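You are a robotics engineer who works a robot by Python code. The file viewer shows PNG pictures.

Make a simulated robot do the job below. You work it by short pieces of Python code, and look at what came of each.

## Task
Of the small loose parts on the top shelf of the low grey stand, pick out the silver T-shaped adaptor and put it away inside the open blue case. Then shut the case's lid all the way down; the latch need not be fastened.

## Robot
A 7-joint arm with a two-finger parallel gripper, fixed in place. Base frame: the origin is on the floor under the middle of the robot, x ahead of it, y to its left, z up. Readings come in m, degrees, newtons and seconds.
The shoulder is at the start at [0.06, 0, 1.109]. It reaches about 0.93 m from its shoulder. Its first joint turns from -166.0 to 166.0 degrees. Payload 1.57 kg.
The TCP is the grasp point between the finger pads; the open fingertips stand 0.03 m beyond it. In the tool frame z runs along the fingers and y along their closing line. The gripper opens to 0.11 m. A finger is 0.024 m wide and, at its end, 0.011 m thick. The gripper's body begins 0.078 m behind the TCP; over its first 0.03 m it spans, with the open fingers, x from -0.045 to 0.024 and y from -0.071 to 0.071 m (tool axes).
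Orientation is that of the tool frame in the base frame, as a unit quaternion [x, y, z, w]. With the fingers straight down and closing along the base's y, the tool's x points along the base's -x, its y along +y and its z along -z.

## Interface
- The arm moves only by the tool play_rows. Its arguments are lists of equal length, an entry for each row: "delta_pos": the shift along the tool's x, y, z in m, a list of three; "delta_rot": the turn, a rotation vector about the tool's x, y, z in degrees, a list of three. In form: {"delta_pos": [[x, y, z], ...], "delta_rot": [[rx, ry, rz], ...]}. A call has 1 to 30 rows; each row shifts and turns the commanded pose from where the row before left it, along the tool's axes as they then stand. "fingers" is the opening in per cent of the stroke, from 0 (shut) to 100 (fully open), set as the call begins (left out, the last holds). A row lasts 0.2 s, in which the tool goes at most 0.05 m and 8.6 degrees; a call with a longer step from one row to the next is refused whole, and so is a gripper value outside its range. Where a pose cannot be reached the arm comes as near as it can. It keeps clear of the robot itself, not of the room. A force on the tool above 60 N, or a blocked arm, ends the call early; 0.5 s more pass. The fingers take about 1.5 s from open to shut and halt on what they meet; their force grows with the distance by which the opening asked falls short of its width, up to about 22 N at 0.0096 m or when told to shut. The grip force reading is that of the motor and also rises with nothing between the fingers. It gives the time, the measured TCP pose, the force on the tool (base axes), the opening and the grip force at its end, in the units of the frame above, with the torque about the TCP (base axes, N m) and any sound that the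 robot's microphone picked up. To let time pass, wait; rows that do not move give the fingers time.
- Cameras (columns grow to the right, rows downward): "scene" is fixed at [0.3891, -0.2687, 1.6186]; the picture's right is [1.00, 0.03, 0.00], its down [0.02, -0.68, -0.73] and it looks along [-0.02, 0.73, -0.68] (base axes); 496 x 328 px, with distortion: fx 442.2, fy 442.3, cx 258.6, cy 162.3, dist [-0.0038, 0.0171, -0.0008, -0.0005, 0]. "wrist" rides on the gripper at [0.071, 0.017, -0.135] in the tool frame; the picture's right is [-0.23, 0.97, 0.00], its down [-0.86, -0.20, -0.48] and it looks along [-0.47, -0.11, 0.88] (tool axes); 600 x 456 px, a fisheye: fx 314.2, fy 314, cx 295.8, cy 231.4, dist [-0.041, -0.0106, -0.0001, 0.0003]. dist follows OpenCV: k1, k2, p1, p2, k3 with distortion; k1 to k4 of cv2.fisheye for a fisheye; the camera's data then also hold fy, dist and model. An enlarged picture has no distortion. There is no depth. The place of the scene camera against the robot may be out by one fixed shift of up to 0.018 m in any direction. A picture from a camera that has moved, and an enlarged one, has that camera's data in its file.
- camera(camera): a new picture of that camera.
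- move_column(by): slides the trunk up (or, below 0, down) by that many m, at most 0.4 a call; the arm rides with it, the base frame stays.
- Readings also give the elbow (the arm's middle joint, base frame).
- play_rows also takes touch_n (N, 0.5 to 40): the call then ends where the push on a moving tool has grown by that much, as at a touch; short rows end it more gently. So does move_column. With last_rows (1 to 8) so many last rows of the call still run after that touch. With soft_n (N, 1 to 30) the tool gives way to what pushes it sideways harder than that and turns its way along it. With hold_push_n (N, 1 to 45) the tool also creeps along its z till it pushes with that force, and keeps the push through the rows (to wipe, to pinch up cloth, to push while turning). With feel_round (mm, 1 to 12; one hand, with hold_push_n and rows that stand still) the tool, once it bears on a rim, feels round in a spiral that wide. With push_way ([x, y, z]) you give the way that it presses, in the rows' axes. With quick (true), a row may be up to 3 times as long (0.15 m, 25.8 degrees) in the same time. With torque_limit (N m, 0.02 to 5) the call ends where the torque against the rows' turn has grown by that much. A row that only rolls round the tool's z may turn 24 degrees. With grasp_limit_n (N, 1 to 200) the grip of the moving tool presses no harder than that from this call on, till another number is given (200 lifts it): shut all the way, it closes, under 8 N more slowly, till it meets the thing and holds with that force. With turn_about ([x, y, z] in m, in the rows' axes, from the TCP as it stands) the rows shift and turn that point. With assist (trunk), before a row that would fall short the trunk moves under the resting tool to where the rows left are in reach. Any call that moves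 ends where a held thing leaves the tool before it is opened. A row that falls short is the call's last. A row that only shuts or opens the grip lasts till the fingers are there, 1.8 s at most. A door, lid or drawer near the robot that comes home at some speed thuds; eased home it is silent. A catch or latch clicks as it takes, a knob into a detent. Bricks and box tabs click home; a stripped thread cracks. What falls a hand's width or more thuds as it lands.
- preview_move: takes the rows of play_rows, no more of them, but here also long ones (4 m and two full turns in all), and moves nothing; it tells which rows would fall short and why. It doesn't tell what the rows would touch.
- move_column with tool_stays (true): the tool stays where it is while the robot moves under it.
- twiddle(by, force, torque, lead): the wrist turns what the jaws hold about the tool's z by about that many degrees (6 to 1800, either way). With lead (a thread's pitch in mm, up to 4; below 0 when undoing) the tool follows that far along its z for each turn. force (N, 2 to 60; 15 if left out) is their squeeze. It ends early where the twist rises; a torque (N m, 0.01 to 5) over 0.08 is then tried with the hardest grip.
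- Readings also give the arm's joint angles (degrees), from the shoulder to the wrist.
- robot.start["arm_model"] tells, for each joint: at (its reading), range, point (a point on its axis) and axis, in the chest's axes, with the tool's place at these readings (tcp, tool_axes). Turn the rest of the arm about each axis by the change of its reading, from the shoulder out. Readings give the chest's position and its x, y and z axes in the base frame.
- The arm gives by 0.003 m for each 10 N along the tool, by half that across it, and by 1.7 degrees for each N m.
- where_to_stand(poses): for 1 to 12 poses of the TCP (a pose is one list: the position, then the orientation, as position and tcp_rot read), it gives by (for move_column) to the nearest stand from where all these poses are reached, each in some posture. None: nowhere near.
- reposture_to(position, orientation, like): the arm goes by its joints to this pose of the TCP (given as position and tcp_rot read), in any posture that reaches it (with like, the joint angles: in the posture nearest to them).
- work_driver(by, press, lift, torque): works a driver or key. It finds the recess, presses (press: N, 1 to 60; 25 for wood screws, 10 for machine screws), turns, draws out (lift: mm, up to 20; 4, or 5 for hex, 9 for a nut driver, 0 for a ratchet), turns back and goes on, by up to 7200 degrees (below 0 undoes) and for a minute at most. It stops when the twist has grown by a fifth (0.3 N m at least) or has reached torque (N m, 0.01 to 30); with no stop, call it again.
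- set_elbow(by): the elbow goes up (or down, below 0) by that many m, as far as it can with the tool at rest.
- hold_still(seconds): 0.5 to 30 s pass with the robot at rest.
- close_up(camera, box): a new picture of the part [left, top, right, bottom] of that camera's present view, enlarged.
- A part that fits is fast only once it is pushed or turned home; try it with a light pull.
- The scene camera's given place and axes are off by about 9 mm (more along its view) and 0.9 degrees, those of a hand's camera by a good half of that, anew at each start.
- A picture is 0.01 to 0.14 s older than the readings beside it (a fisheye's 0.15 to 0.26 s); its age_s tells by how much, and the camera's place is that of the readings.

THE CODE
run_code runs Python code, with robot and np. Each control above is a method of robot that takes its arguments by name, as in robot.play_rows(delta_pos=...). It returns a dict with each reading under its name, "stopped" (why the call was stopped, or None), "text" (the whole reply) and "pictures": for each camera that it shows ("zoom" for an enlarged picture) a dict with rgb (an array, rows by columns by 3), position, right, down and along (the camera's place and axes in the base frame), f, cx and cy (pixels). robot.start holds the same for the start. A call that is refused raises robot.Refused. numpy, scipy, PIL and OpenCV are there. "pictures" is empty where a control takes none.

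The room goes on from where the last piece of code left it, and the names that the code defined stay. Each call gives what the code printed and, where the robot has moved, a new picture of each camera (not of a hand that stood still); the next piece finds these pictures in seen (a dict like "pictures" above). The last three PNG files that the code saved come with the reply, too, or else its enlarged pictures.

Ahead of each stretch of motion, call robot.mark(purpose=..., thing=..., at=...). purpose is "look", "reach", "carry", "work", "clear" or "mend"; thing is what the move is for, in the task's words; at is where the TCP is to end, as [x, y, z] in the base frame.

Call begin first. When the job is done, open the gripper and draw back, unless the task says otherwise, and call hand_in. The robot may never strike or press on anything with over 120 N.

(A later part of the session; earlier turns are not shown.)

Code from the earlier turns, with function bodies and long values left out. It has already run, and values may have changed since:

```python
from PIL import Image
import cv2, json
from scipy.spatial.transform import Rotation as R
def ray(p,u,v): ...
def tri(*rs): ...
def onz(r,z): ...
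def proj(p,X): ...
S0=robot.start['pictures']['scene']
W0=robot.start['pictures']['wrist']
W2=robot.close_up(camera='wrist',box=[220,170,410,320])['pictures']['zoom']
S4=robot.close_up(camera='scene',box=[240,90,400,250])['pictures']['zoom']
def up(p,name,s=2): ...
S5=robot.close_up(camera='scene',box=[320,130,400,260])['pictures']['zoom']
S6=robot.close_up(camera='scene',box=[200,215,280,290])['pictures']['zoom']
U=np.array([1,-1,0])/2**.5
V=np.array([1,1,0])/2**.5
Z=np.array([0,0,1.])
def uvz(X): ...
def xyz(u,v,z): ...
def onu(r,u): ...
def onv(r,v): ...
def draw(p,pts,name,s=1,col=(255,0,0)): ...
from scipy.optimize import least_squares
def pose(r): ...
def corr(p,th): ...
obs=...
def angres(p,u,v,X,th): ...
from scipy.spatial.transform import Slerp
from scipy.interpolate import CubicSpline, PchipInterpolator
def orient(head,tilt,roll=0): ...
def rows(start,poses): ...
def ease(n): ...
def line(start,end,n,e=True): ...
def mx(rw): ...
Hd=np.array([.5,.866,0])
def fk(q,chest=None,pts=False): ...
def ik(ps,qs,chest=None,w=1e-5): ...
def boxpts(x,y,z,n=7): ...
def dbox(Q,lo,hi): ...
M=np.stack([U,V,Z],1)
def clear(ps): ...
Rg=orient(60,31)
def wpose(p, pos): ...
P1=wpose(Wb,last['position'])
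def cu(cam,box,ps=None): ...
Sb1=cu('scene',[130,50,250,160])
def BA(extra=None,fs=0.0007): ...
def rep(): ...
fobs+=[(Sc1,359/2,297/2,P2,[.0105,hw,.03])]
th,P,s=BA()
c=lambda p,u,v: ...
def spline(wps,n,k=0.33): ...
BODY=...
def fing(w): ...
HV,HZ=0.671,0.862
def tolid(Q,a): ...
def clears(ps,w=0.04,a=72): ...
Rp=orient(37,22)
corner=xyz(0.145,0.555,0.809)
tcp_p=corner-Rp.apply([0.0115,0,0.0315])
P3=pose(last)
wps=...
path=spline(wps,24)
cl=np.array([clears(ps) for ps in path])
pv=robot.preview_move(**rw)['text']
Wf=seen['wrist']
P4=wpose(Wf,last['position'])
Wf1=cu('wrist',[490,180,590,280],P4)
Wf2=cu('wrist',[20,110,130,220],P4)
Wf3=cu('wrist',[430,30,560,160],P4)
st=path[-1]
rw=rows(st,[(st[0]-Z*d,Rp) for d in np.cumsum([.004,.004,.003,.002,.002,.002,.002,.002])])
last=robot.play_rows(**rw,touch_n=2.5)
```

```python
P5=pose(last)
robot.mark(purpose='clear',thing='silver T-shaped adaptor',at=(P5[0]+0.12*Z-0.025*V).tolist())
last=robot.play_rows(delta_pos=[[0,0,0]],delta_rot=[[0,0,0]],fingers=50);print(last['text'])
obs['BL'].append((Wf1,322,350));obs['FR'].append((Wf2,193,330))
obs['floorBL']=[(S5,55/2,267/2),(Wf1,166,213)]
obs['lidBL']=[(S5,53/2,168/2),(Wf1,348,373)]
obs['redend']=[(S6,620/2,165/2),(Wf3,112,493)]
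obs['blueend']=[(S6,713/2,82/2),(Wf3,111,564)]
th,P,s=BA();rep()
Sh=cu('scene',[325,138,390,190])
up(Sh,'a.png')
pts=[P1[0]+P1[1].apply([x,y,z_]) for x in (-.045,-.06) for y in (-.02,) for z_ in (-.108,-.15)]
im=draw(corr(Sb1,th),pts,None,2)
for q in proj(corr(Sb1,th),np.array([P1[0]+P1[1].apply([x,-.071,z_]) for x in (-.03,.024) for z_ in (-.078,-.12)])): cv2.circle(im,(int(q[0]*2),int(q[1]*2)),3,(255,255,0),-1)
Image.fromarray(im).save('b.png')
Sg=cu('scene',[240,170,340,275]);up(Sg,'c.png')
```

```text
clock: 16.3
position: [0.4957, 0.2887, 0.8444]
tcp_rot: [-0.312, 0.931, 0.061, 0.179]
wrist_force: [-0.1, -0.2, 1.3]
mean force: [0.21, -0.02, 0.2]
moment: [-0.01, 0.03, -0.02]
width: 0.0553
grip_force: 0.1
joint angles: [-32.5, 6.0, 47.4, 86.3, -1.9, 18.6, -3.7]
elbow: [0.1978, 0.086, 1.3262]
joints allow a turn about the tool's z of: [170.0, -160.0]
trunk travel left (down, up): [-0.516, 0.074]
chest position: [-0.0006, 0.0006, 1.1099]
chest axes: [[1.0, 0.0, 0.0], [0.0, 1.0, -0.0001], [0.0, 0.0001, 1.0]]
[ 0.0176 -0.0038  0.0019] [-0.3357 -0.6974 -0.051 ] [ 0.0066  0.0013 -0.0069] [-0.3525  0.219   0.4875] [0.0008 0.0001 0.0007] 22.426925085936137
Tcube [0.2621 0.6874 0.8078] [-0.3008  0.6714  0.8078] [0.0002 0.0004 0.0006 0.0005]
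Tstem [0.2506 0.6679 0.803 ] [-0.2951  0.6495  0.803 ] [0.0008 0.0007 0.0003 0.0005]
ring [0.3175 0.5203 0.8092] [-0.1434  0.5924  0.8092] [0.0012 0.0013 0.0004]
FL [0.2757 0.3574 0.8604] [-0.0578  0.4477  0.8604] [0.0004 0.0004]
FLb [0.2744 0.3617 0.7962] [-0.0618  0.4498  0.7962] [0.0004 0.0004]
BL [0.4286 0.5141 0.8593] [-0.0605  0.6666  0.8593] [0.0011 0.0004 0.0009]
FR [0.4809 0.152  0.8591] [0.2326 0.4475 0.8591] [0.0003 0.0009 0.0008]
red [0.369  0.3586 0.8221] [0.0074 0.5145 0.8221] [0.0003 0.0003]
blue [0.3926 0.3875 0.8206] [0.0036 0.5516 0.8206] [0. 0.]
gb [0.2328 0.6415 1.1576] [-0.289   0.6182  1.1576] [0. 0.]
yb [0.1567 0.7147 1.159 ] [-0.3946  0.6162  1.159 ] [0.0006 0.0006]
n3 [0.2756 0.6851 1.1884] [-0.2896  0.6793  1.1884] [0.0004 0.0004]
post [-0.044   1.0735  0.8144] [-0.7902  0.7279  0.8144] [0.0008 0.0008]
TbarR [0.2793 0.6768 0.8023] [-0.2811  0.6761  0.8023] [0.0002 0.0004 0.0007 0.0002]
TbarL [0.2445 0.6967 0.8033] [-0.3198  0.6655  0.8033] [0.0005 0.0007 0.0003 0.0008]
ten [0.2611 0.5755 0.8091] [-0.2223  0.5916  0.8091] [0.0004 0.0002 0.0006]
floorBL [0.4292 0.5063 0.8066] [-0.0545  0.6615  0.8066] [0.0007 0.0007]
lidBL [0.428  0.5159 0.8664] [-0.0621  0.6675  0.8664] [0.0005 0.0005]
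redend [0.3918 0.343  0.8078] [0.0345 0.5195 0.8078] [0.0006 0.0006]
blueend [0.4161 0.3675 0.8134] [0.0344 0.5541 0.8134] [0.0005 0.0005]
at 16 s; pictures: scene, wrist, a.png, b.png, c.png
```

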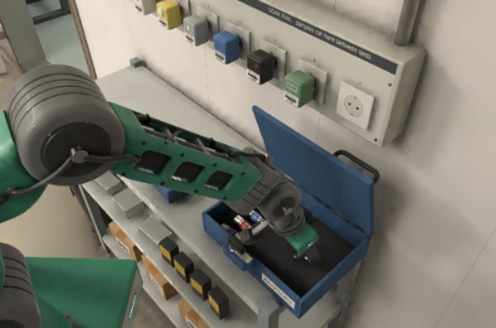

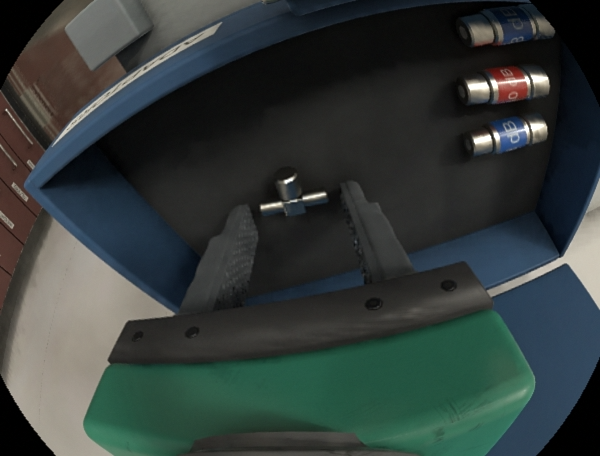

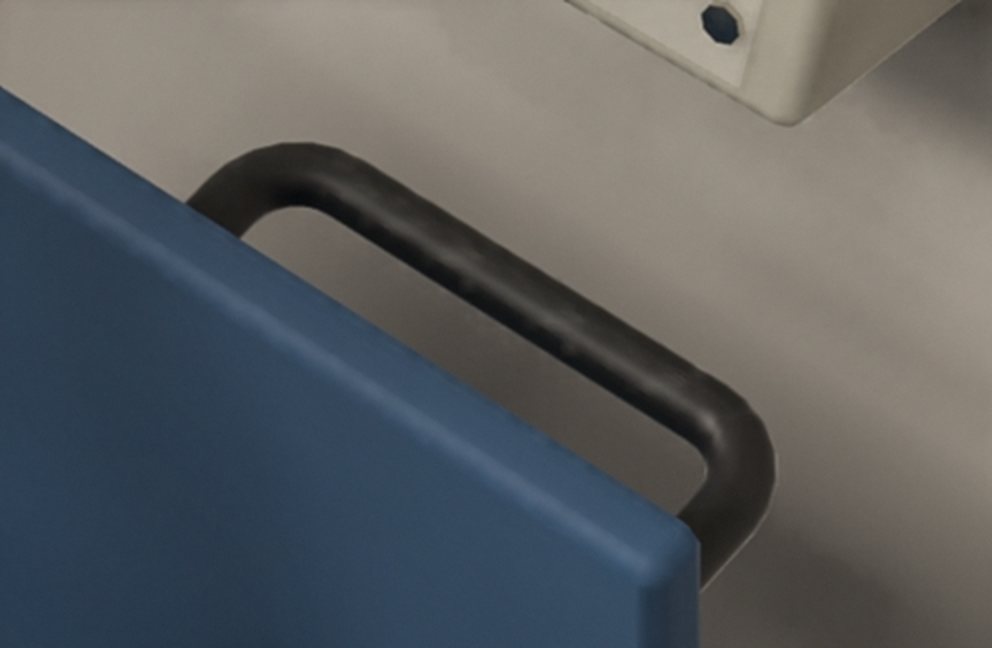

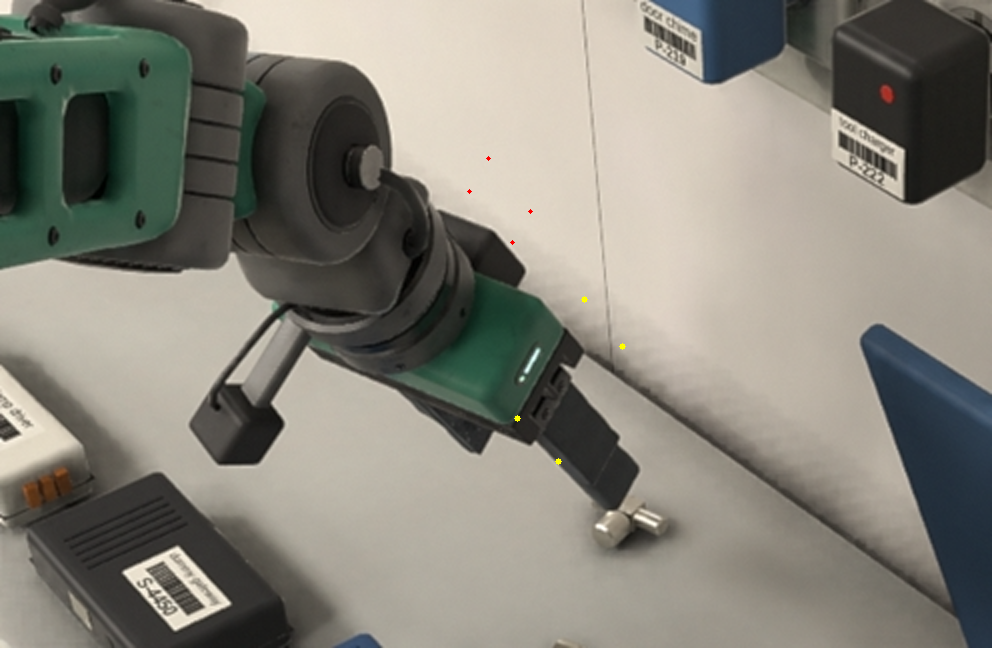

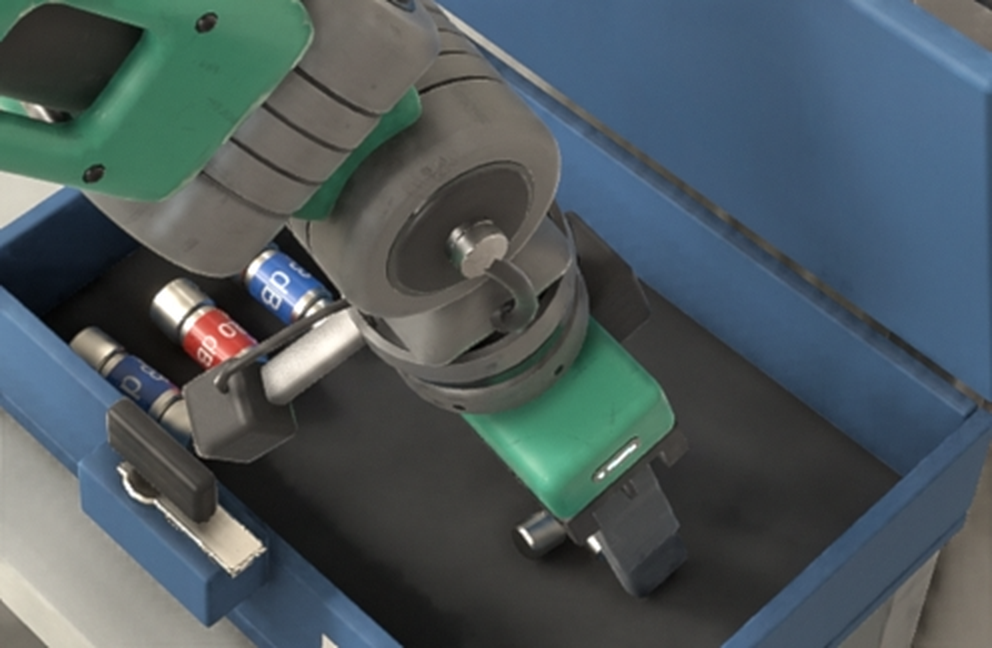

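```python
print('lid TL',uvz(onu(c(S4,111,36),-0.062)),uvz(onu(c(Sb1,861/2,340/2),-0.062)),uvz(onu(c(Sb1,878/2,323/2),-0.062)))
print('lid TR in',uvz(onu(c(Sh,648/2,578/2),0.233)),'out',uvz(onu(c(Sh,698/2,532/2),0.233)),'lid BR',uvz(onu(c(S5,548/2,525/2),0.233)), 'BR',uvz(onz(c(S5,548/2,535/2),0.8593)))
for v in (0.65,0.66,0.67,0.68):
    a=onv(c(Sh,280/2,152/2),v);b=onv(c(Sh,765/2,448/2),v)
    print('handle',uvz(a),uvz(b),'dia',58/2/Sh['f']*np.linalg.norm(a-corr(Sh,th)['position']))
print('rail corner',uvz(onv(c(Sh,788/2,126/2),0.679)))
BODY=np.vstack([boxpts((-.026,.026),(-.066,.066),(-.135,-.078)),boxpts((-.047,.0),(-.03,.03),(-.15,-.085)),boxpts((-.04,.04),(-.04,.04),(-.29,-.135)),boxpts((.055,.098),(-.003,.038),(-.17,-.125),4)])
HV,HZ=0.669,0.862
Rl=orient(45,26)
CORN=np.array([0.0115,0,0.031])
pre2=xyz(0.168,0.612,1.098)-Rl.apply(CORN)
P5=pose(last)
mid=(P5[0]+0.12*Z-0.018*V+0.005*U,orient(38,22.5))
pathA=line((P5[0],Rp),mid,6)
pathB=spline([mid,(xyz(0.158,0.525,1.085),orient(41,24)),(xyz(0.163,0.548,1.128),orient(43,25)),(pre2,Rl)],11)
for ps in pathA+pathB: print(uvz(ps[0]),clears(ps))
print(robot.preview_move(**rows((P5[0],Rp),pathA+pathB))['text'],mx(rows((P5[0],Rp),pathA+pathB)))
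```

```text
lid TL [-0.062   0.6025  1.0696] [-0.062   0.6009  1.0708] [-0.062   0.609   1.0741]
lid TR in [0.233  0.6069 1.0636] out [0.233  0.6183 1.0648] lid BR [0.233  0.6736 0.8576] BR [0.2367 0.668  0.8593]
handle [0.1347 0.65   1.0524] [0.2246 0.65   1.0537] dia 0.009112303927868161
handle [0.1285 0.66   1.0421] [0.22   0.66   1.0435] dia 0.009276467590840751
handle [0.1223 0.67   1.0319] [0.2154 0.67   1.0332] dia 0.009440631253813343
handle [0.1161 0.68   1.0217] [0.2108 0.68   1.023 ] dia 0.009604794916785935
rail corner [0.201  0.679  1.0835]
[0.1467 0.5533 0.8533] [0.12  0.148 0.068 0.037 0.035]
[0.1477 0.55   0.8755] [0.117 0.141 0.065 0.037 0.057]
[0.1489 0.5457 0.9044] [0.113 0.135 0.06  0.047 0.081]
[0.1501 0.5413 0.9333] [0.108 0.128 0.055 0.059 0.088]
[0.151  0.538  0.9555] [0.103 0.124 0.052 0.075 0.093]
[0.1514 0.5367 0.9644] [0.101 0.123 0.051 0.082 0.096]
[0.1515 0.5352 0.9702] [0.101 0.124 0.052 0.087 0.097]
[0.1519 0.5318 0.9858] [0.099 0.126 0.056 0.1   0.102]
[0.1529 0.5282 1.0085] [0.095 0.13  0.068 0.121 0.113]
[0.1544 0.5259 1.0358] [0.095 0.134 0.065 0.146 0.132]
[0.1564 0.5251 1.065 ] [0.098 0.129 0.057 0.174 0.156]
[0.1589 0.5265 1.0954] [0.099 0.121 0.049 0.203 0.184]
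[0.1622 0.5425 1.1251] [0.089 0.104 0.045 0.232 0.217]
[0.1647 0.5622 1.1295] [0.079 0.085 0.038 0.236 0.23 ]
[0.1665 0.5844 1.1306] [0.066 0.063 0.03  0.237 0.243]
[0.1676 0.6019 1.1309] [0.06  0.046 0.024 0.237 0.254]
[0.168  0.6087 1.1309] [0.058 0.039 0.023 0.237 0.258]
every row is in reach (np.float64(0.03391525185362446), np.float64(1.4589735778988753))
at 16 s; pictures: scene, wrist
```

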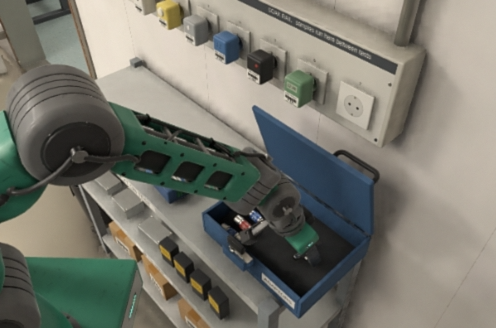

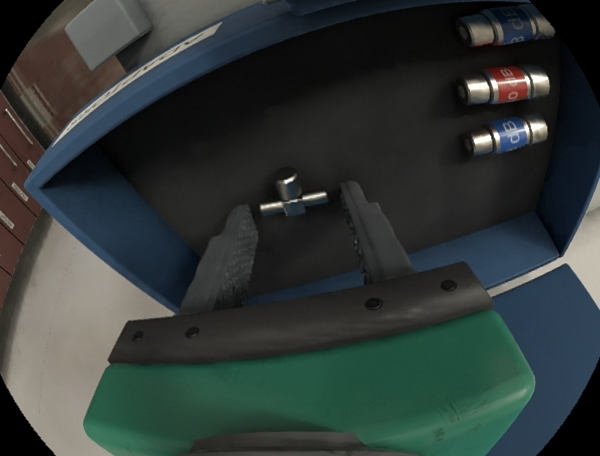

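```python
last=robot.play_rows(**rows((P5[0],Rp),pathA));print(last['stopped'],last['position'])
if last['stopped'] is None:
    robot.mark(purpose='reach',thing="case's lid",at=(xyz(0.168,0.634,1.025)-Rl.apply(CORN)).tolist())
    last=robot.play_rows(**rows(pathA[-1],pathB),fingers=0);print(last['text'],pre2)
```

```text
None [0.4854, 0.2722, 0.9662]
clock: 20.7
position: [0.5469, 0.3123, 1.1315]
tcp_rot: [-0.371, 0.901, 0.085, 0.208]
wrist_force: [-0.4, 0.2, 0.6]
moment: [0.0, 0.02, -0.04]
width: 0.0001
grip_force: 0.3
joint angles: [-28.0, 0.5, 27.0, 74.1, -12.0, 52.7, -5.6]
elbow: [0.151, 0.0517, 1.3896]
joints allow a turn about the tool's z of: [170.0, -160.0]
trunk travel left (down, up): [-0.516, 0.074]
chest position: [-0.0006, 0.0006, 1.1099]
chest axes: [[1.0, 0.0, 0.0], [0.0, 1.0, -0.0001], [0.0, 0.0001, 1.0]] [0.5492 0.3117 1.1309]
at 21 s; pictures: scene, wrist
```

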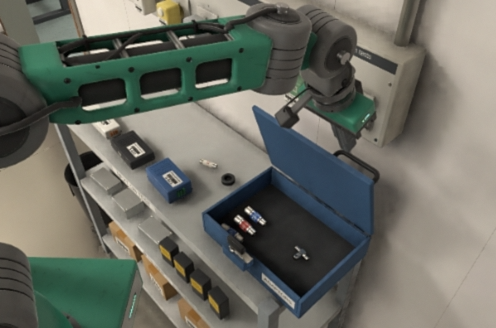

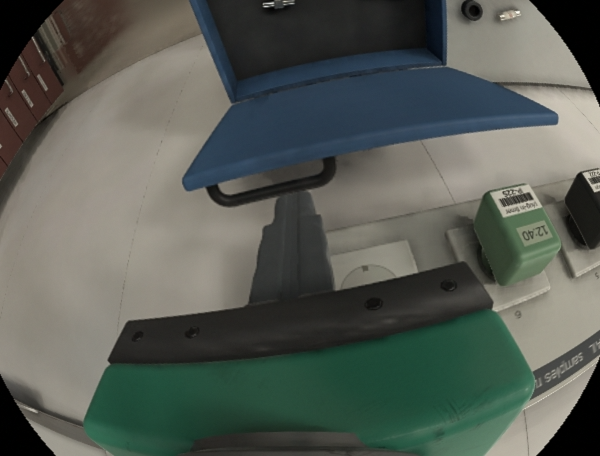

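```python
Wg=seen['wrist'];P6=wpose(Wg,last['position']);Wg['pose']=P6
Wg1=cu('wrist',[170,80,350,260],P6);Wg2=cu('wrist',[420,30,575,150],P6)
Sg1=cu('scene',[315,115,395,195])
up(Wg1,'a.png',2);up(Wg2,'b.png',2);up(Sg1,'c.png',2)
```

```text
at 21 s; pictures: a.png, b.png, c.png
```

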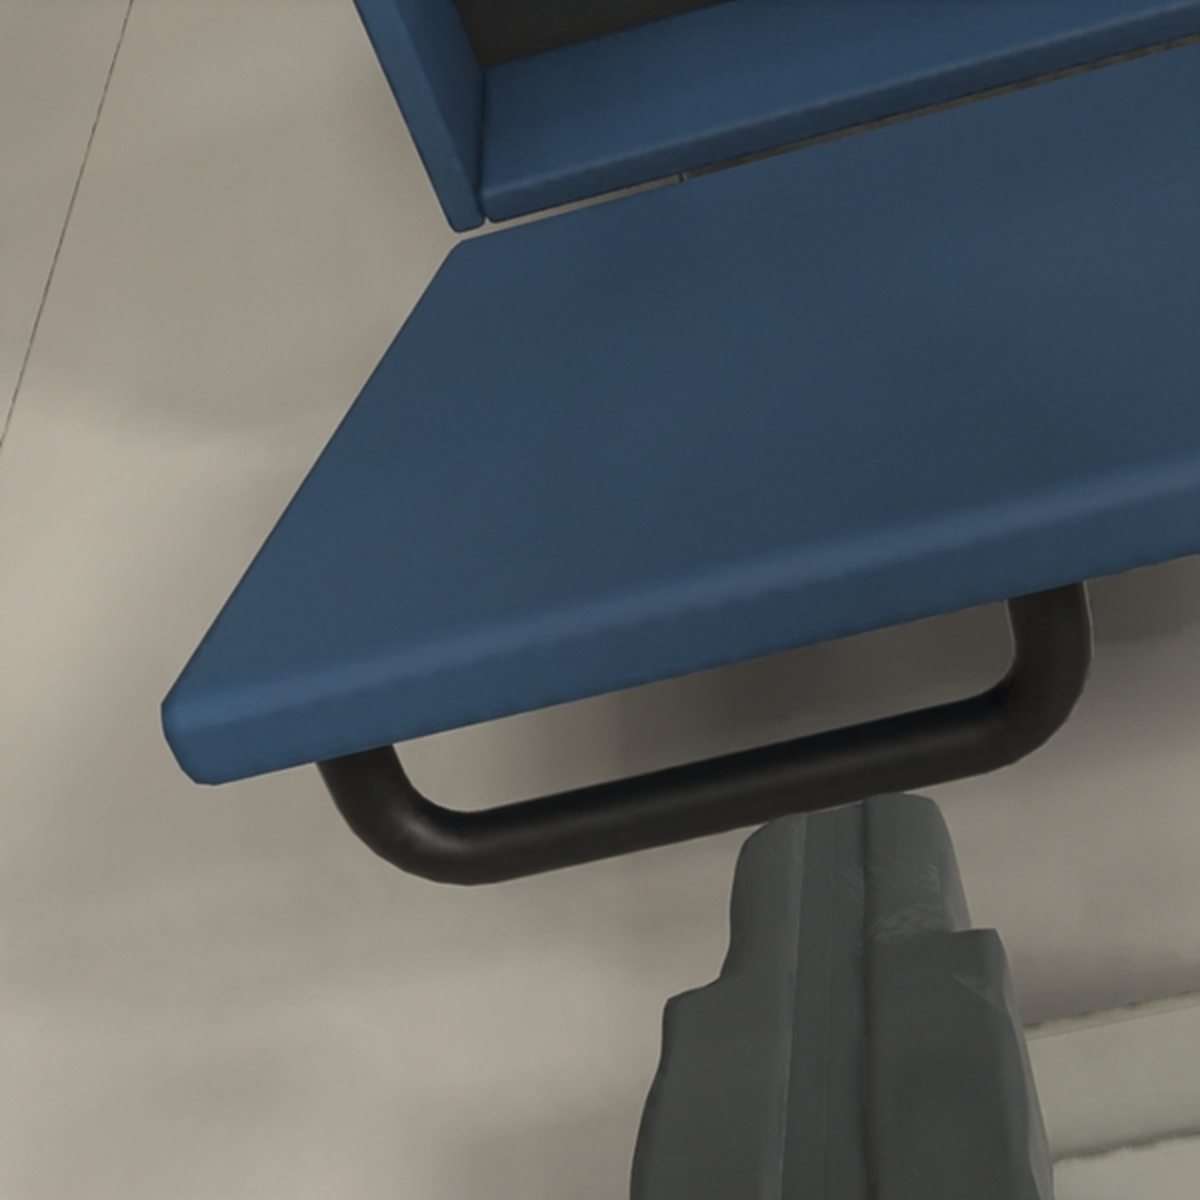

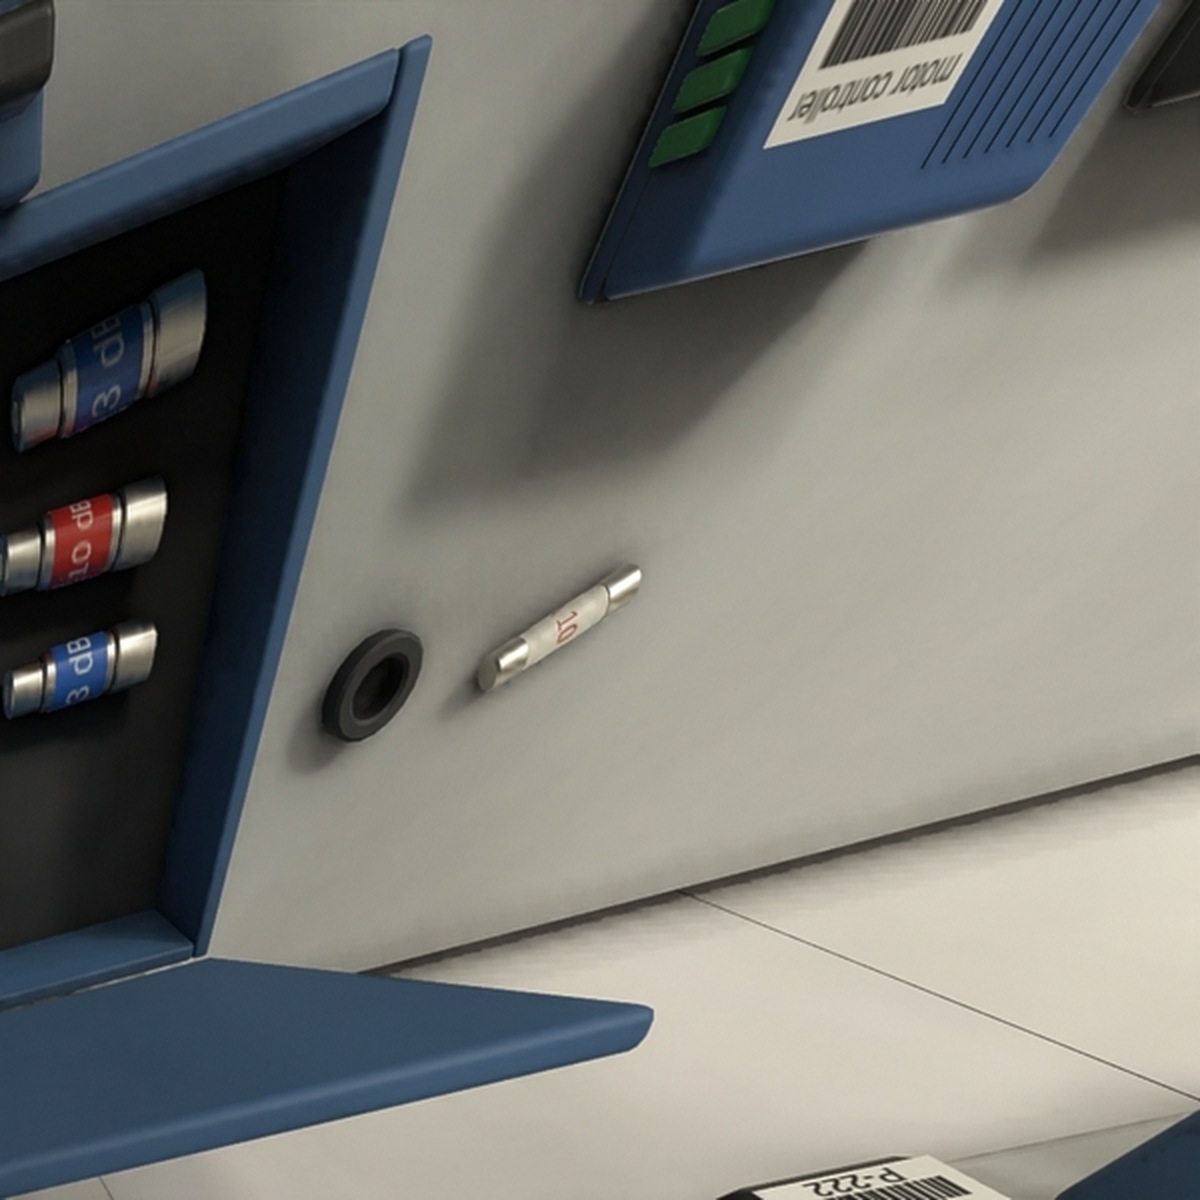

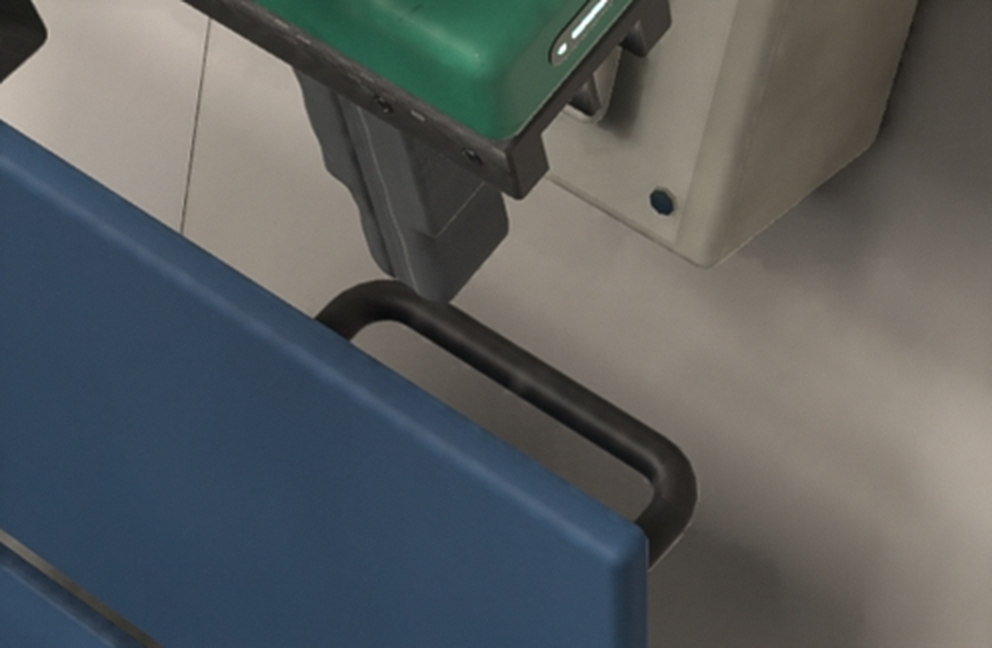

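```python
obs['FL'].append((Wg2,431/2,35/2));obs['BL'].append((Wg2,206/2,955/2));obs['floorBL'].append((Wg2,156/2,908/2))
obs['ten'].append((Wg2,566/2,626/2));obs['ring'].append((Wg2,380/2,688/2))
obs['BR']=[(S5,549/2,533/2),(Wg1,453/2,235/2)]
obs['lidTRo']=[(Sh,699/2,531/2),(Wg1,196/2,788/2)]
obs['lidTRi']=[(Sh,648/2,578/2),(Wg1,159/2,712/2)]
obs['lidTLo']=[(Sb1,876/2,321/2),(Wg2,643/2,1047/2)]
obs['lidTLi']=[(Sb1,859/2,337/2),(Wg2,660/2,1006/2)]
fobs+=[(Wg1,834/2,807/2,P6,[.0105,0,.03]),(Sg1,411/2,287/2,P6,[.0105,0,.03])]
th,P,s=BA();rep()
def lid2w(u,sv,h,a):
    a=np.radians(a);return xyz(u,HV-sv*np.cos(a)+h*np.sin(a),HZ+sv*np.sin(a)+h*np.cos(a))
for k in ('lidTRo','lidTRi','lidTLo','lidTLi','lidBL','BL','BR'): print(k,tolid((P[k]@M)[None],72))
def dl(r,A,B):
    o,d=r;n=np.cross(d,B-A);return (A-o)@n/np.linalg.norm(n)
def f(x):
    ua,ub,sv,h=x;r=[]
    A,B,A0,B0=lid2w(ua,sv,h,72),lid2w(ub,sv,h,72),lid2w(ua,sv,0,72),lid2w(ub,sv,0,72)
    for p,u,v in [(Wg1,500,845),(Wg1,950,740),(Sh,400,222),(Sh,650,377)]: r.append(dl(c(p,u/2,v/2),A,B))
    for p,u,v in [(Wg1,1045,595),(Sh,214,221)]: r.append(dl(c(p,u/2,v/2),A0,A))
    for p,u,v in [(Wg1,355,754),(Sh,712,533)]: r.append(dl(c(p,u/2,v/2),B0,B))
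    return np.array(r)*1000
so=least_squares(f,[.125,.215,.175,.047]);print(so.x,so.fun,uvz(lid2w(0,so.x[2],so.x[3],72)))
```

```text
[ 0.0179 -0.0015  0.001 ] [-0.3681 -0.5992 -0.023 ] [ 0.007   0.0018 -0.0081] [-0.1667  0.2175  0.4056] [0.0011 0.0004 0.0007] 35.00488569009383
Tcube [0.2609 0.6856 0.8096] [-0.3003  0.6693  0.8096] [0.0002 0.0002 0.0007 0.0006]
Tstem [0.2495 0.6662 0.8048] [-0.2946  0.6475  0.8048] [0.0008 0.0006 0.0005 0.0007]
ring [0.3163 0.5191 0.8111] [-0.1434  0.5907  0.8111] [0.0012 0.0012 0.0007 0.0004]
FL [0.2742 0.3572 0.8632] [-0.0587  0.4464  0.8632] [0.0008 0.0004 0.0008]
FLb [0.2736 0.3607 0.7988] [-0.0616  0.4485  0.7988] [0.0004 0.0004]
BL [0.4273 0.5138 0.8604] [-0.0611  0.6655  0.8604] [0.0011 0.0006 0.0007 0.0016]
FR [0.4796 0.152  0.8614] [0.2316 0.4466 0.8614] [0.0005 0.0007 0.0003]
red [0.3679 0.3577 0.8245] [0.0073 0.5131 0.8245] [0.0005 0.0005]
blue [0.3915 0.3866 0.8229] [0.0035 0.5501 0.8229] [0.0003 0.0003]
gb [0.2323 0.6418 1.1575] [-0.2896  0.6181  1.1575] [0.0002 0.0002]
yb [0.1561 0.7153 1.1586] [-0.3954  0.6162  1.1586] [0.0006 0.0006]
n3 [0.275  0.6856 1.1883] [-0.2903  0.6792  1.1883] [0.0001 0.0001]
post [-0.0447  1.0693  0.8161] [-0.7877  0.7245  0.8161] [0.0015 0.0015]
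TbarR [0.2781 0.6751 0.8041] [-0.2807  0.6741  0.8041] [0.0002 0.0004 0.0008 0.0003]
TbarL [0.2434 0.6948 0.8051] [-0.3192  0.6634  0.8051] [0.0005 0.0004 0.0005 0.0008]
ten [0.2598 0.5738 0.8111] [-0.222   0.5895  0.8111] [0.0004 0.0001 0.0009 0.0008]
floorBL [0.4276 0.5064 0.8068] [-0.0557  0.6605  0.8068] [0.001  0.0005 0.0015]
lidBL [0.4271 0.5158 0.8666] [-0.0627  0.6667  0.8666] [0.0008 0.0008]
redend [0.3906 0.3356 0.8176] [0.0389 0.5135 0.8176] [0.001 0.001]
blueend [0.415  0.3658 0.8154] [0.0348 0.5521 0.8154] [0.0009 0.0009]
BR [0.6365 0.3022 0.8649] [0.2364 0.6638 0.8649] [0.0002 0.0002]
lidTRo [0.5962 0.2612 1.0763] [0.2369 0.6063 1.0763] [0.0003 0.0003]
lidTRi [0.5888 0.2547 1.0739] [0.2363 0.5965 1.0739] [0.0001 0.0001]
lidTLo [0.3852 0.4716 1.0772] [-0.0611  0.6059  1.0772] [0. 0.]
lidTLi [0.3793 0.4645 1.0746] [-0.0602  0.5966  1.0746] [0.0004 0.0004]
lidTRo [[0.2369 0.2232 0.0066]]
lidTRi [[ 0.2363  0.2239 -0.0035]]
lidTLo [[-0.0611  0.2242  0.0065]]
lidTLi [[-0.0602  0.2246 -0.0031]]
lidBL [[-0.0627  0.0051 -0.0008]]
BL [[-0.0611 -0.0004 -0.0038]]
BR [[ 0.2364  0.0044 -0.0041]]
[0.1384 0.2286 0.1962 0.0361] [-0.0542 -0.2889  0.0957  0.2437 -0.2278  0.253   0.1334 -0.1321] [0.     0.6427 1.0597]
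at 21 s; pictures: none, as the robot has not moved
```

```python
HV,HZ=0.666,0.863
so=least_squares(f,[.125,.215,.175,.047]);print(so.x)
for k in ('lidTRo','lidTRi','lidTLo','lidTLi'): print(k,tolid((P[k]@M)[None],72))
aa=[-5,0,10,20,30,40,50,60,72,75]
tl=PchipInterpolator(aa,[38,38,34,30,26,22,20,20,20,20]);dd=PchipInterpolator(aa,[.018,.018,.017,.016,.0145,.013,.0115,.012,.013,.013])
def onlid(a,h=0.010,sv=None):
    Rr=orient(45,float(tl(a)));sv=0.195+float(dd(a)) if sv is None else sv
    return lid2w(0.182,sv,h,a)-Rr.apply(CORN),Rr
st=(pre2,Rl)
w1=onlid(72,0.0175,0.228);w1=(w1[0],orient(45,21))
pathC=spline([st,w1,onlid(72,0.015)],5)
angs=73.4-(73.4-4)*ease(20)
pathD=[onlid(a) for a in angs]
pathE=[onlid(a) for a in (3,2,1.2,.6,0,-.5,-1,-1.5,-2)]
q=np.array(last['joint angles'])
for ps in pathC+pathD:
    q,e=ik(ps,q);print(uvz(ps[0]+ps[1].apply(CORN)),clears(ps,0.0)[[0,1,3,4]],q.round(0))
print(robot.preview_move(**rows(st,pathC+pathD+pathE[-1:]))['text'],mx(rows(st,pathC+pathD)))
```

```text
[0.1384 0.2286 0.1943 0.0386]
lidTRo [[0.2369 0.2214 0.0091]]
lidTRi [[ 0.2363  0.2221 -0.0009]]
lidTLo [[-0.0611  0.2223  0.009 ]]
lidTLi [[-0.0602  0.2227 -0.0006]]
[0.1718 0.6118 1.097 ] [0.061 0.039 0.239 0.259] [-27.   2.  26.  72. -13.  54.  -6.]
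[0.1792 0.6119 1.092 ] [0.066 0.038 0.233 0.257] [-27.   5.  25.  70. -13.  57.  -6.]
[0.182  0.6131 1.0832] [0.067 0.037 0.224 0.251] [-27.   7.  25.  69. -12.  59.  -7.]
[0.182  0.615  1.0714] [0.066 0.035 0.212 0.244] [-27.   8.  25.  68. -11.  58.  -7.]
[0.182  0.616  1.0655] [0.066 0.036 0.206 0.24 ] [-27.   9.  26.  69. -11.  57.  -7.]
[0.182  0.6144 1.0647] [0.066 0.038 0.205 0.239] [-27.   8.  26.  69. -11.  57.  -7.]
[0.182  0.6093 1.0634] [0.066 0.043 0.204 0.234] [-27.   7.  26.  70. -11.  57.  -8.]
[0.182  0.6015 1.0609] [0.067 0.051 0.201 0.227] [-27.   5.  27.  72. -11.  56.  -8.]
[0.182  0.5913 1.057 ] [0.07  0.062 0.198 0.218] [-27.   3.  28.  74. -11.  55.  -8.]
[0.182  0.5794 1.0515] [0.075 0.075 0.192 0.206] [-26.   1.  29.  77. -11.  54.  -9.]
[0.182  0.5661 1.0445] [0.082 0.09  0.185 0.193] [-26.  -2.  30.  80. -11.  52. -10.]
[0.182  0.5522 1.0357] [0.09  0.105 0.177 0.178] [-25.  -5.  31.  84. -11.  50. -11.]
[0.182  0.538  1.0254] [0.101 0.119 0.166 0.162] [-24.  -7.  32.  87. -10.  49. -12.]
[0.182  0.5235 1.0139] [0.114 0.135 0.155 0.145] [-23. -11.  34.  91. -11.  45. -13.]
[0.182  0.5098 1.001 ] [0.128 0.152 0.143 0.128] [-22. -14.  36.  96. -11.  42. -14.]
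[0.182  0.4973 0.9867] [0.143 0.17  0.129 0.111] [-21. -18.  38. 100. -12.  37. -15.]
[0.182  0.4863 0.9716] [0.159 0.185 0.113 0.095] [-19. -20.  39. 104. -13.  32. -16.]
[0.182  0.477  0.9563] [0.175 0.199 0.096 0.079] [-18. -23.  41. 108. -14.  27. -18.]
[0.182  0.4696 0.9412] [0.188 0.211 0.08  0.066] [-16. -24.  43. 110. -15.  23. -19.]
[0.182  0.4641 0.9269] [0.2   0.222 0.065 0.056] [-15. -25.  45. 113. -16.  18. -21.]
[0.182  0.4601 0.914 ] [0.21  0.231 0.052 0.049] [-14. -25.  46. 114. -17.  14. -22.]
[0.182  0.4574 0.9032] [0.219 0.239 0.041 0.043] [-13. -25.  48. 115. -18.  11. -24.]
[0.182  0.4557 0.8949] [0.226 0.245 0.033 0.039] [-12. -25.  49. 116. -19.   8. -25.]
[0.182  0.4548 0.8897] [0.231 0.249 0.027 0.038] [-11. -25.  50. 116. -19.   7. -26.]
[0.182  0.4545 0.8878] [0.232 0.25  0.026 0.037] [-11. -25.  50. 116. -20.   6. -26.]
every row is in reach (np.float64(0.01981880422431528), np.float64(2.3952171590734186))
at 21 s; pictures: scene, wrist
```

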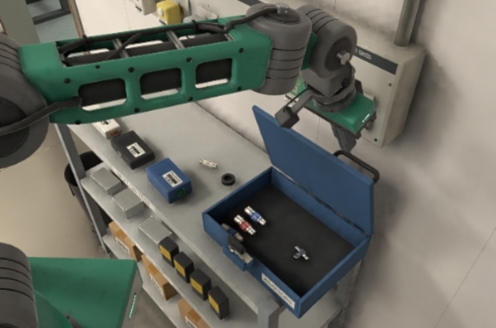

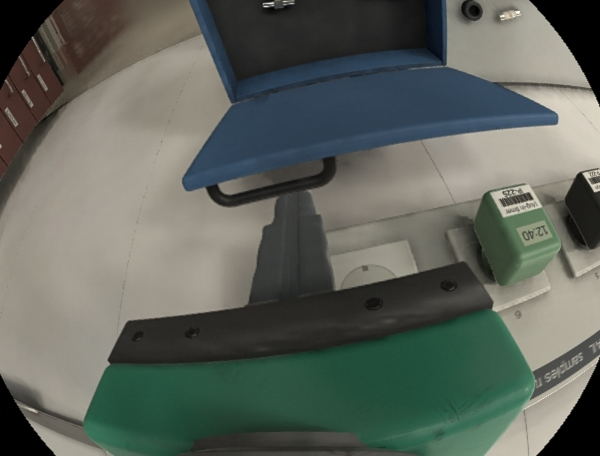

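```python
robot.mark(purpose='reach',thing="case's lid",at=pathC[-1][0].tolist())
last=robot.play_rows(**rows(st,pathC));print(last['stopped'],last['position'],pathC[-1][0],last['wrist_force'])
if last['stopped'] is None and np.linalg.norm(last['wrist_force'])<4:
    robot.mark(purpose='work',thing="case's lid",at=onlid(0)[0].tolist())
    pathD1=[onlid(a) for a in 73.4-(73.4-52)*ease(7)]
    last=robot.play_rows(**rows(pathC[-1],pathD1));print(last['text'],pathD1[-1][0])
    Sx=cu('scene',[280,130,390,250]);Wx=cu('wrist',[170,100,420,300],pose(last))
```

```text
None [0.5627, 0.3069, 1.0978] [0.5644 0.307  1.0985] [0.9, -0.1, 0.7]
clock: 24.0
position: [0.5153, 0.2587, 1.065]
tcp_rot: [-0.377, 0.91, 0.065, 0.16]
wrist_force: [-0.7, 0.2, 0.5]
moment: [0.02, -0.01, 0.03]
width: 0.0001
grip_force: 0.1
joint angles: [-25.0, -6.0, 31.7, 85.0, -10.4, 50.0, -11.0]
elbow: [0.1355, 0.0352, 1.3904]
joints allow a turn about the tool's z of: [180.0, -160.0]
trunk travel left (down, up): [-0.516, 0.074]
chest position: [-0.0006, 0.0006, 1.1099]
chest axes: [[1.0, 0.0, 0.0], [0.0, 1.0, -0.0001], [0.0, 0.0001, 1.0]] [0.5154 0.258  1.065 ]
at 24 s; pictures: scene, wrist, 067_zoom.png, 068_zoom.png
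```

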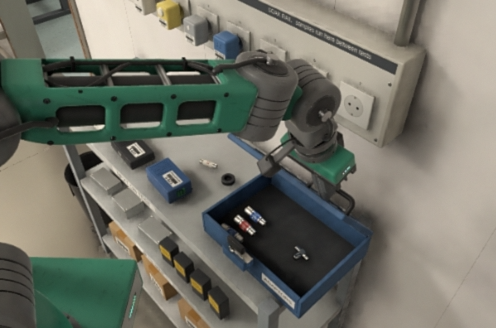

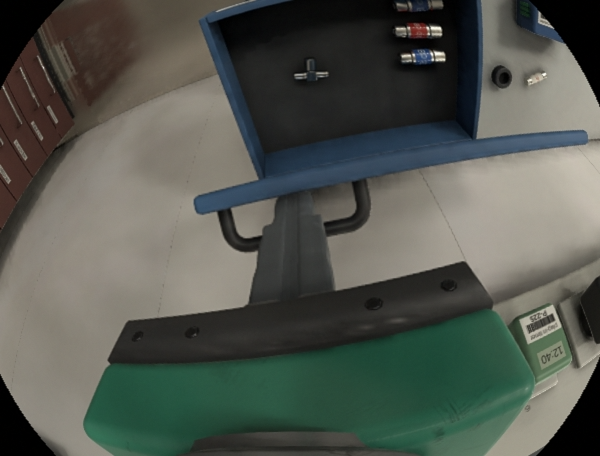

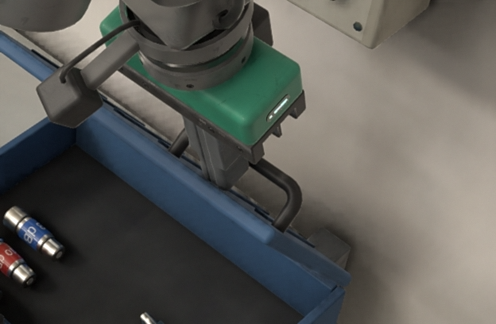

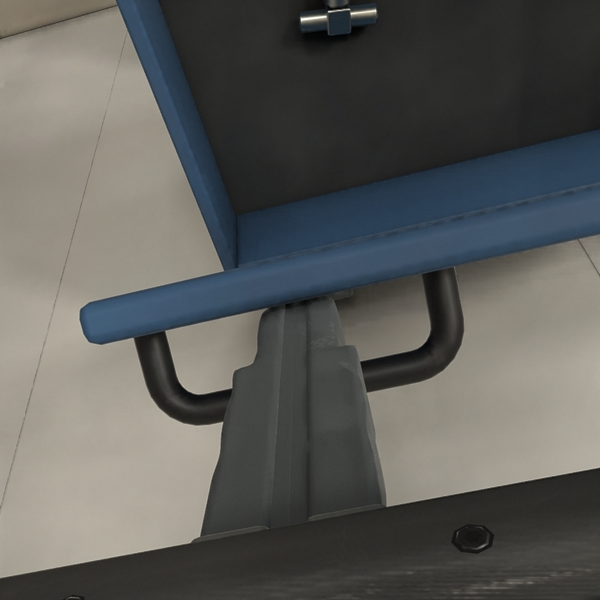

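```python
pathD2=[onlid(a) for a in 52-(52-4)*ease(14)]
last=robot.play_rows(**rows(pathD1[-1],pathD2));print(last['text'],pathD2[-1][0])
Sx=cu('scene',[190,160,390,328]);Wx=cu('wrist',[170,100,420,300],pose(last))
```

```text
clock: 27.1
position: [0.4436, 0.1867, 0.9198]
tcp_rot: [-0.366, 0.875, 0.121, 0.292]
wrist_force: [0.6, -0.3, 0.2]
moment: [0.03, -0.01, 0.02]
width: 0.0001
grip_force: 0.4
joint angles: [-11.4, -24.7, 49.6, 116.5, -19.5, 6.3, -26.1]
elbow: [0.0944, 0.0087, 1.3764]
joints allow a turn about the tool's z of: [200.0, -140.0]
trunk travel left (down, up): [-0.516, 0.074]
chest position: [-0.0005, 0.0006, 1.1099]
chest axes: [[1.0, 0.0, -0.0001], [0.0, 1.0, -0.0001], [0.0001, 0.0001, 1.0]] [0.4434 0.186  0.9195]
at 27 s; pictures: scene, wrist, 071_zoom.png, 072_zoom.png
```

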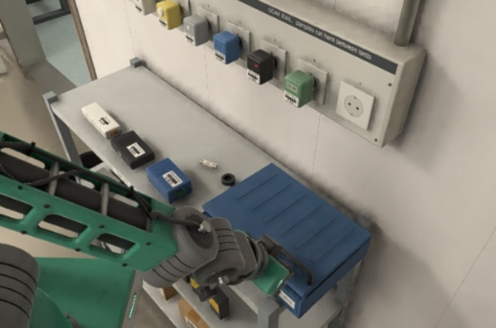

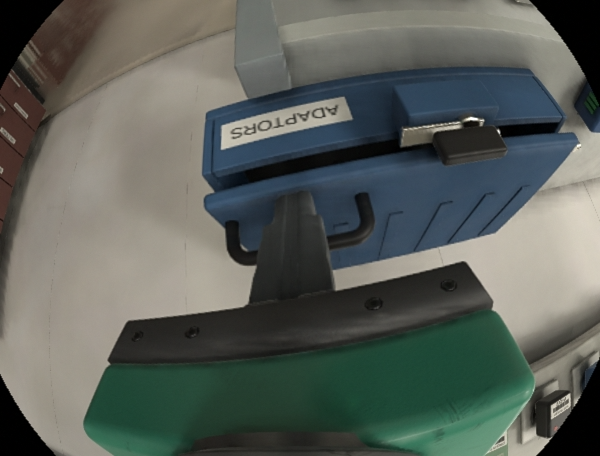

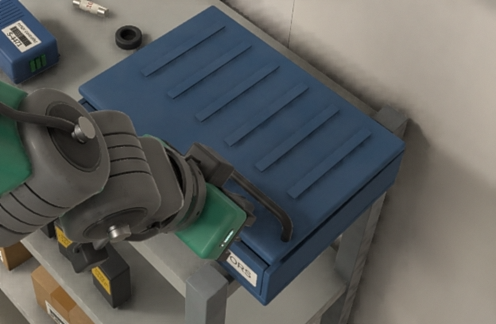

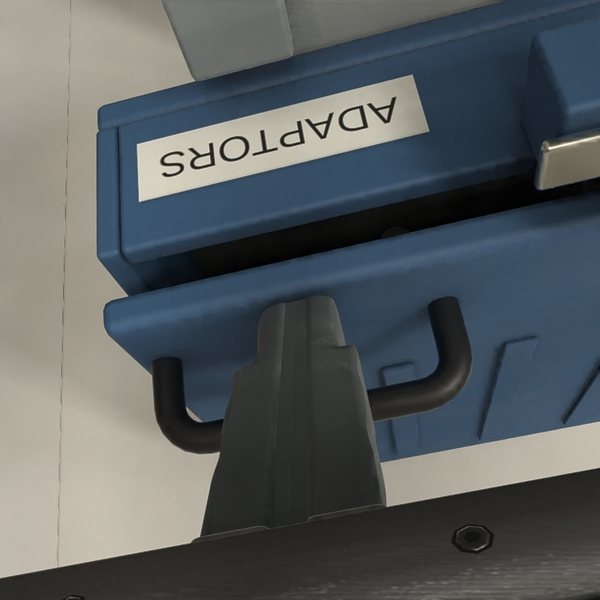

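```python
last=robot.play_rows(**rows(pathD2[-1],pathE),touch_n=6);print(last['text'])
P7=pose(last);print(uvz(P7[0]+P7[1].apply(CORN)))
Wx=cu('wrist',[180,120,340,250],P7);Wy=cu('wrist',[380,80,590,220],P7);Sx=cu('scene',[275,215,385,325])
```

```text
clock: 28.9
position: [0.4413, 0.1844, 0.9079]
tcp_rot: [-0.363, 0.872, 0.127, 0.302]
wrist_force: [-0.2, -0.3, 0.1]
moment: [0.01, -0.02, -0.03]
width: 0.0001
grip_force: 0.1
joint angles: [-10.2, -23.8, 51.3, 116.7, -20.9, 2.9, -27.8]
elbow: [0.1032, 0.0079, 1.3751]
joints allow a turn about the tool's z of: [200.0, -140.0]
trunk travel left (down, up): [-0.517, 0.073]
chest position: [-0.0006, 0.0006, 1.1099]
chest axes: [[1.0, 0.0, 0.0], [0.0, 1.0, -0.0001], [0.0, 0.0001, 1.0]]
stopped in row 6: the force on the tool changed by as much as was asked; the commanded pose now lies on the row's line, as far along as the tool got
[0.1815 0.4526 0.8764]
at 29 s; pictures: scene, wrist, 075_zoom.png, 076_zoom.png, 077_zoom.png
```

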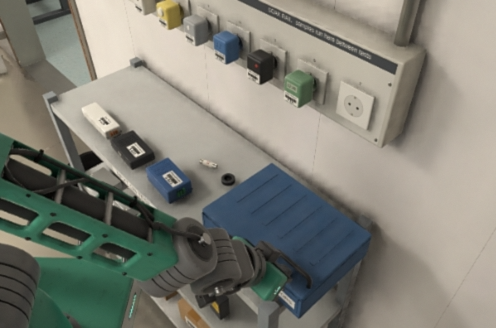

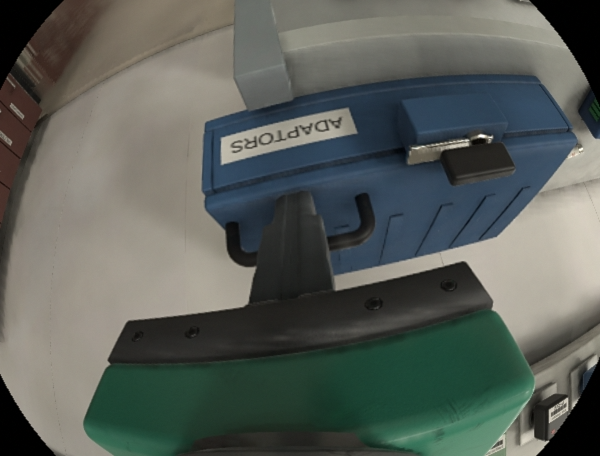

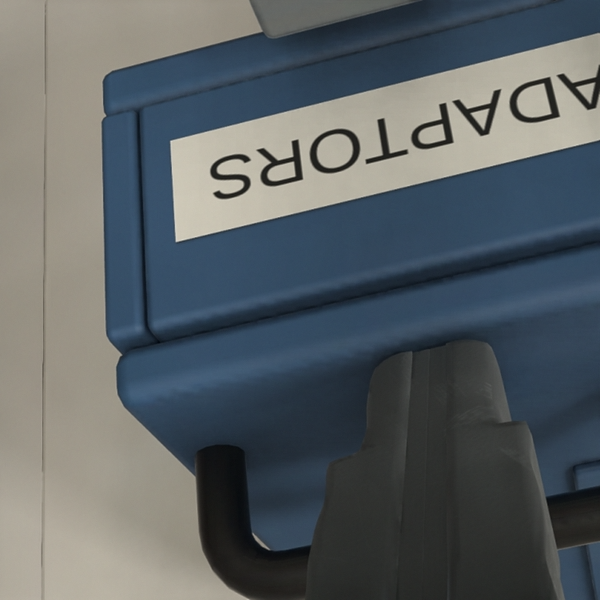

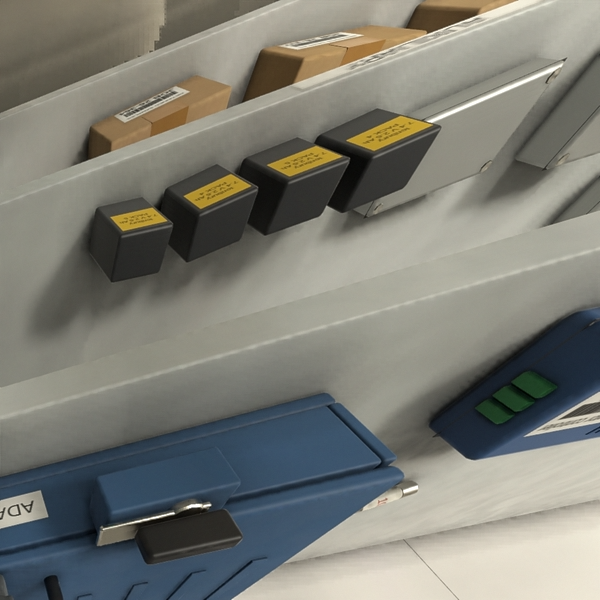

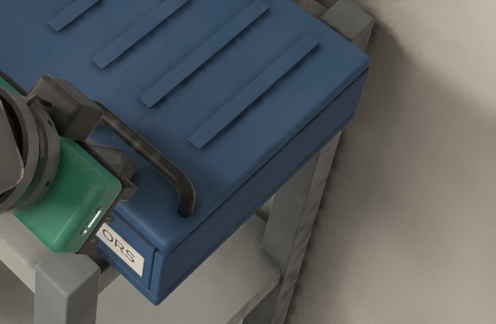

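```python
Re=orient(45,38)
b1=P7[0]-Re.apply([0,0,0.012])-0.002*V;b2=P7[0]-Re.apply([0,0,0.034])-0.003*V
endp=(P7[0]+0.15*Z-0.06*V,orient(42,27))
sl=Slerp([0,1],R.concatenate([Re,endp[1]]))
pathF=[(b1,Re),(b2,Re)]+[(b2+(endp[0]-b2)*t,sl(t)) for t in (.22,.46,.68,.85,.96,1)]
rw=rows((P7[0],Re),pathF);pv=robot.preview_move(**rw)['text'];print(pv,mx(rw))
if 'every row is in reach' in pv:
    robot.mark(purpose='clear',thing="case's lid",at=endp[0].tolist())
    last=robot.play_rows(**rw,fingers=100);print(last['text'])
    Sx=cu('scene',[190,150,390,328]);Wx=cu('wrist',[190,20,470,220],pose(last))
```

```text
every row is in reach (np.float64(0.030810790620289456), np.float64(2.7361298675620027))
clock: 31.0
position: [0.3997, 0.142, 1.057]
tcp_rot: [-0.348, 0.908, 0.083, 0.218]
wrist_force: [0.1, 0.6, -0.3]
moment: [0.02, -0.03, 0.03]
width: 0.11
grip_force: 0.1
joint angles: [-9.6, -39.3, 31.2, 122.3, -18.7, 40.9, -17.0]
elbow: [-0.0236, -0.0124, 1.3907]
joints allow a turn about the tool's z of: [190.0, -150.0]
trunk travel left (down, up): [-0.517, 0.073]
chest position: [-0.0006, 0.0006, 1.1099]
chest axes: [[1.0, 0.0, 0.0], [0.0, 1.0, -0.0001], [0.0, 0.0001, 1.0]]
at 31 s; pictures: scene, wrist, 081_zoom.png, 082_zoom.png
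```

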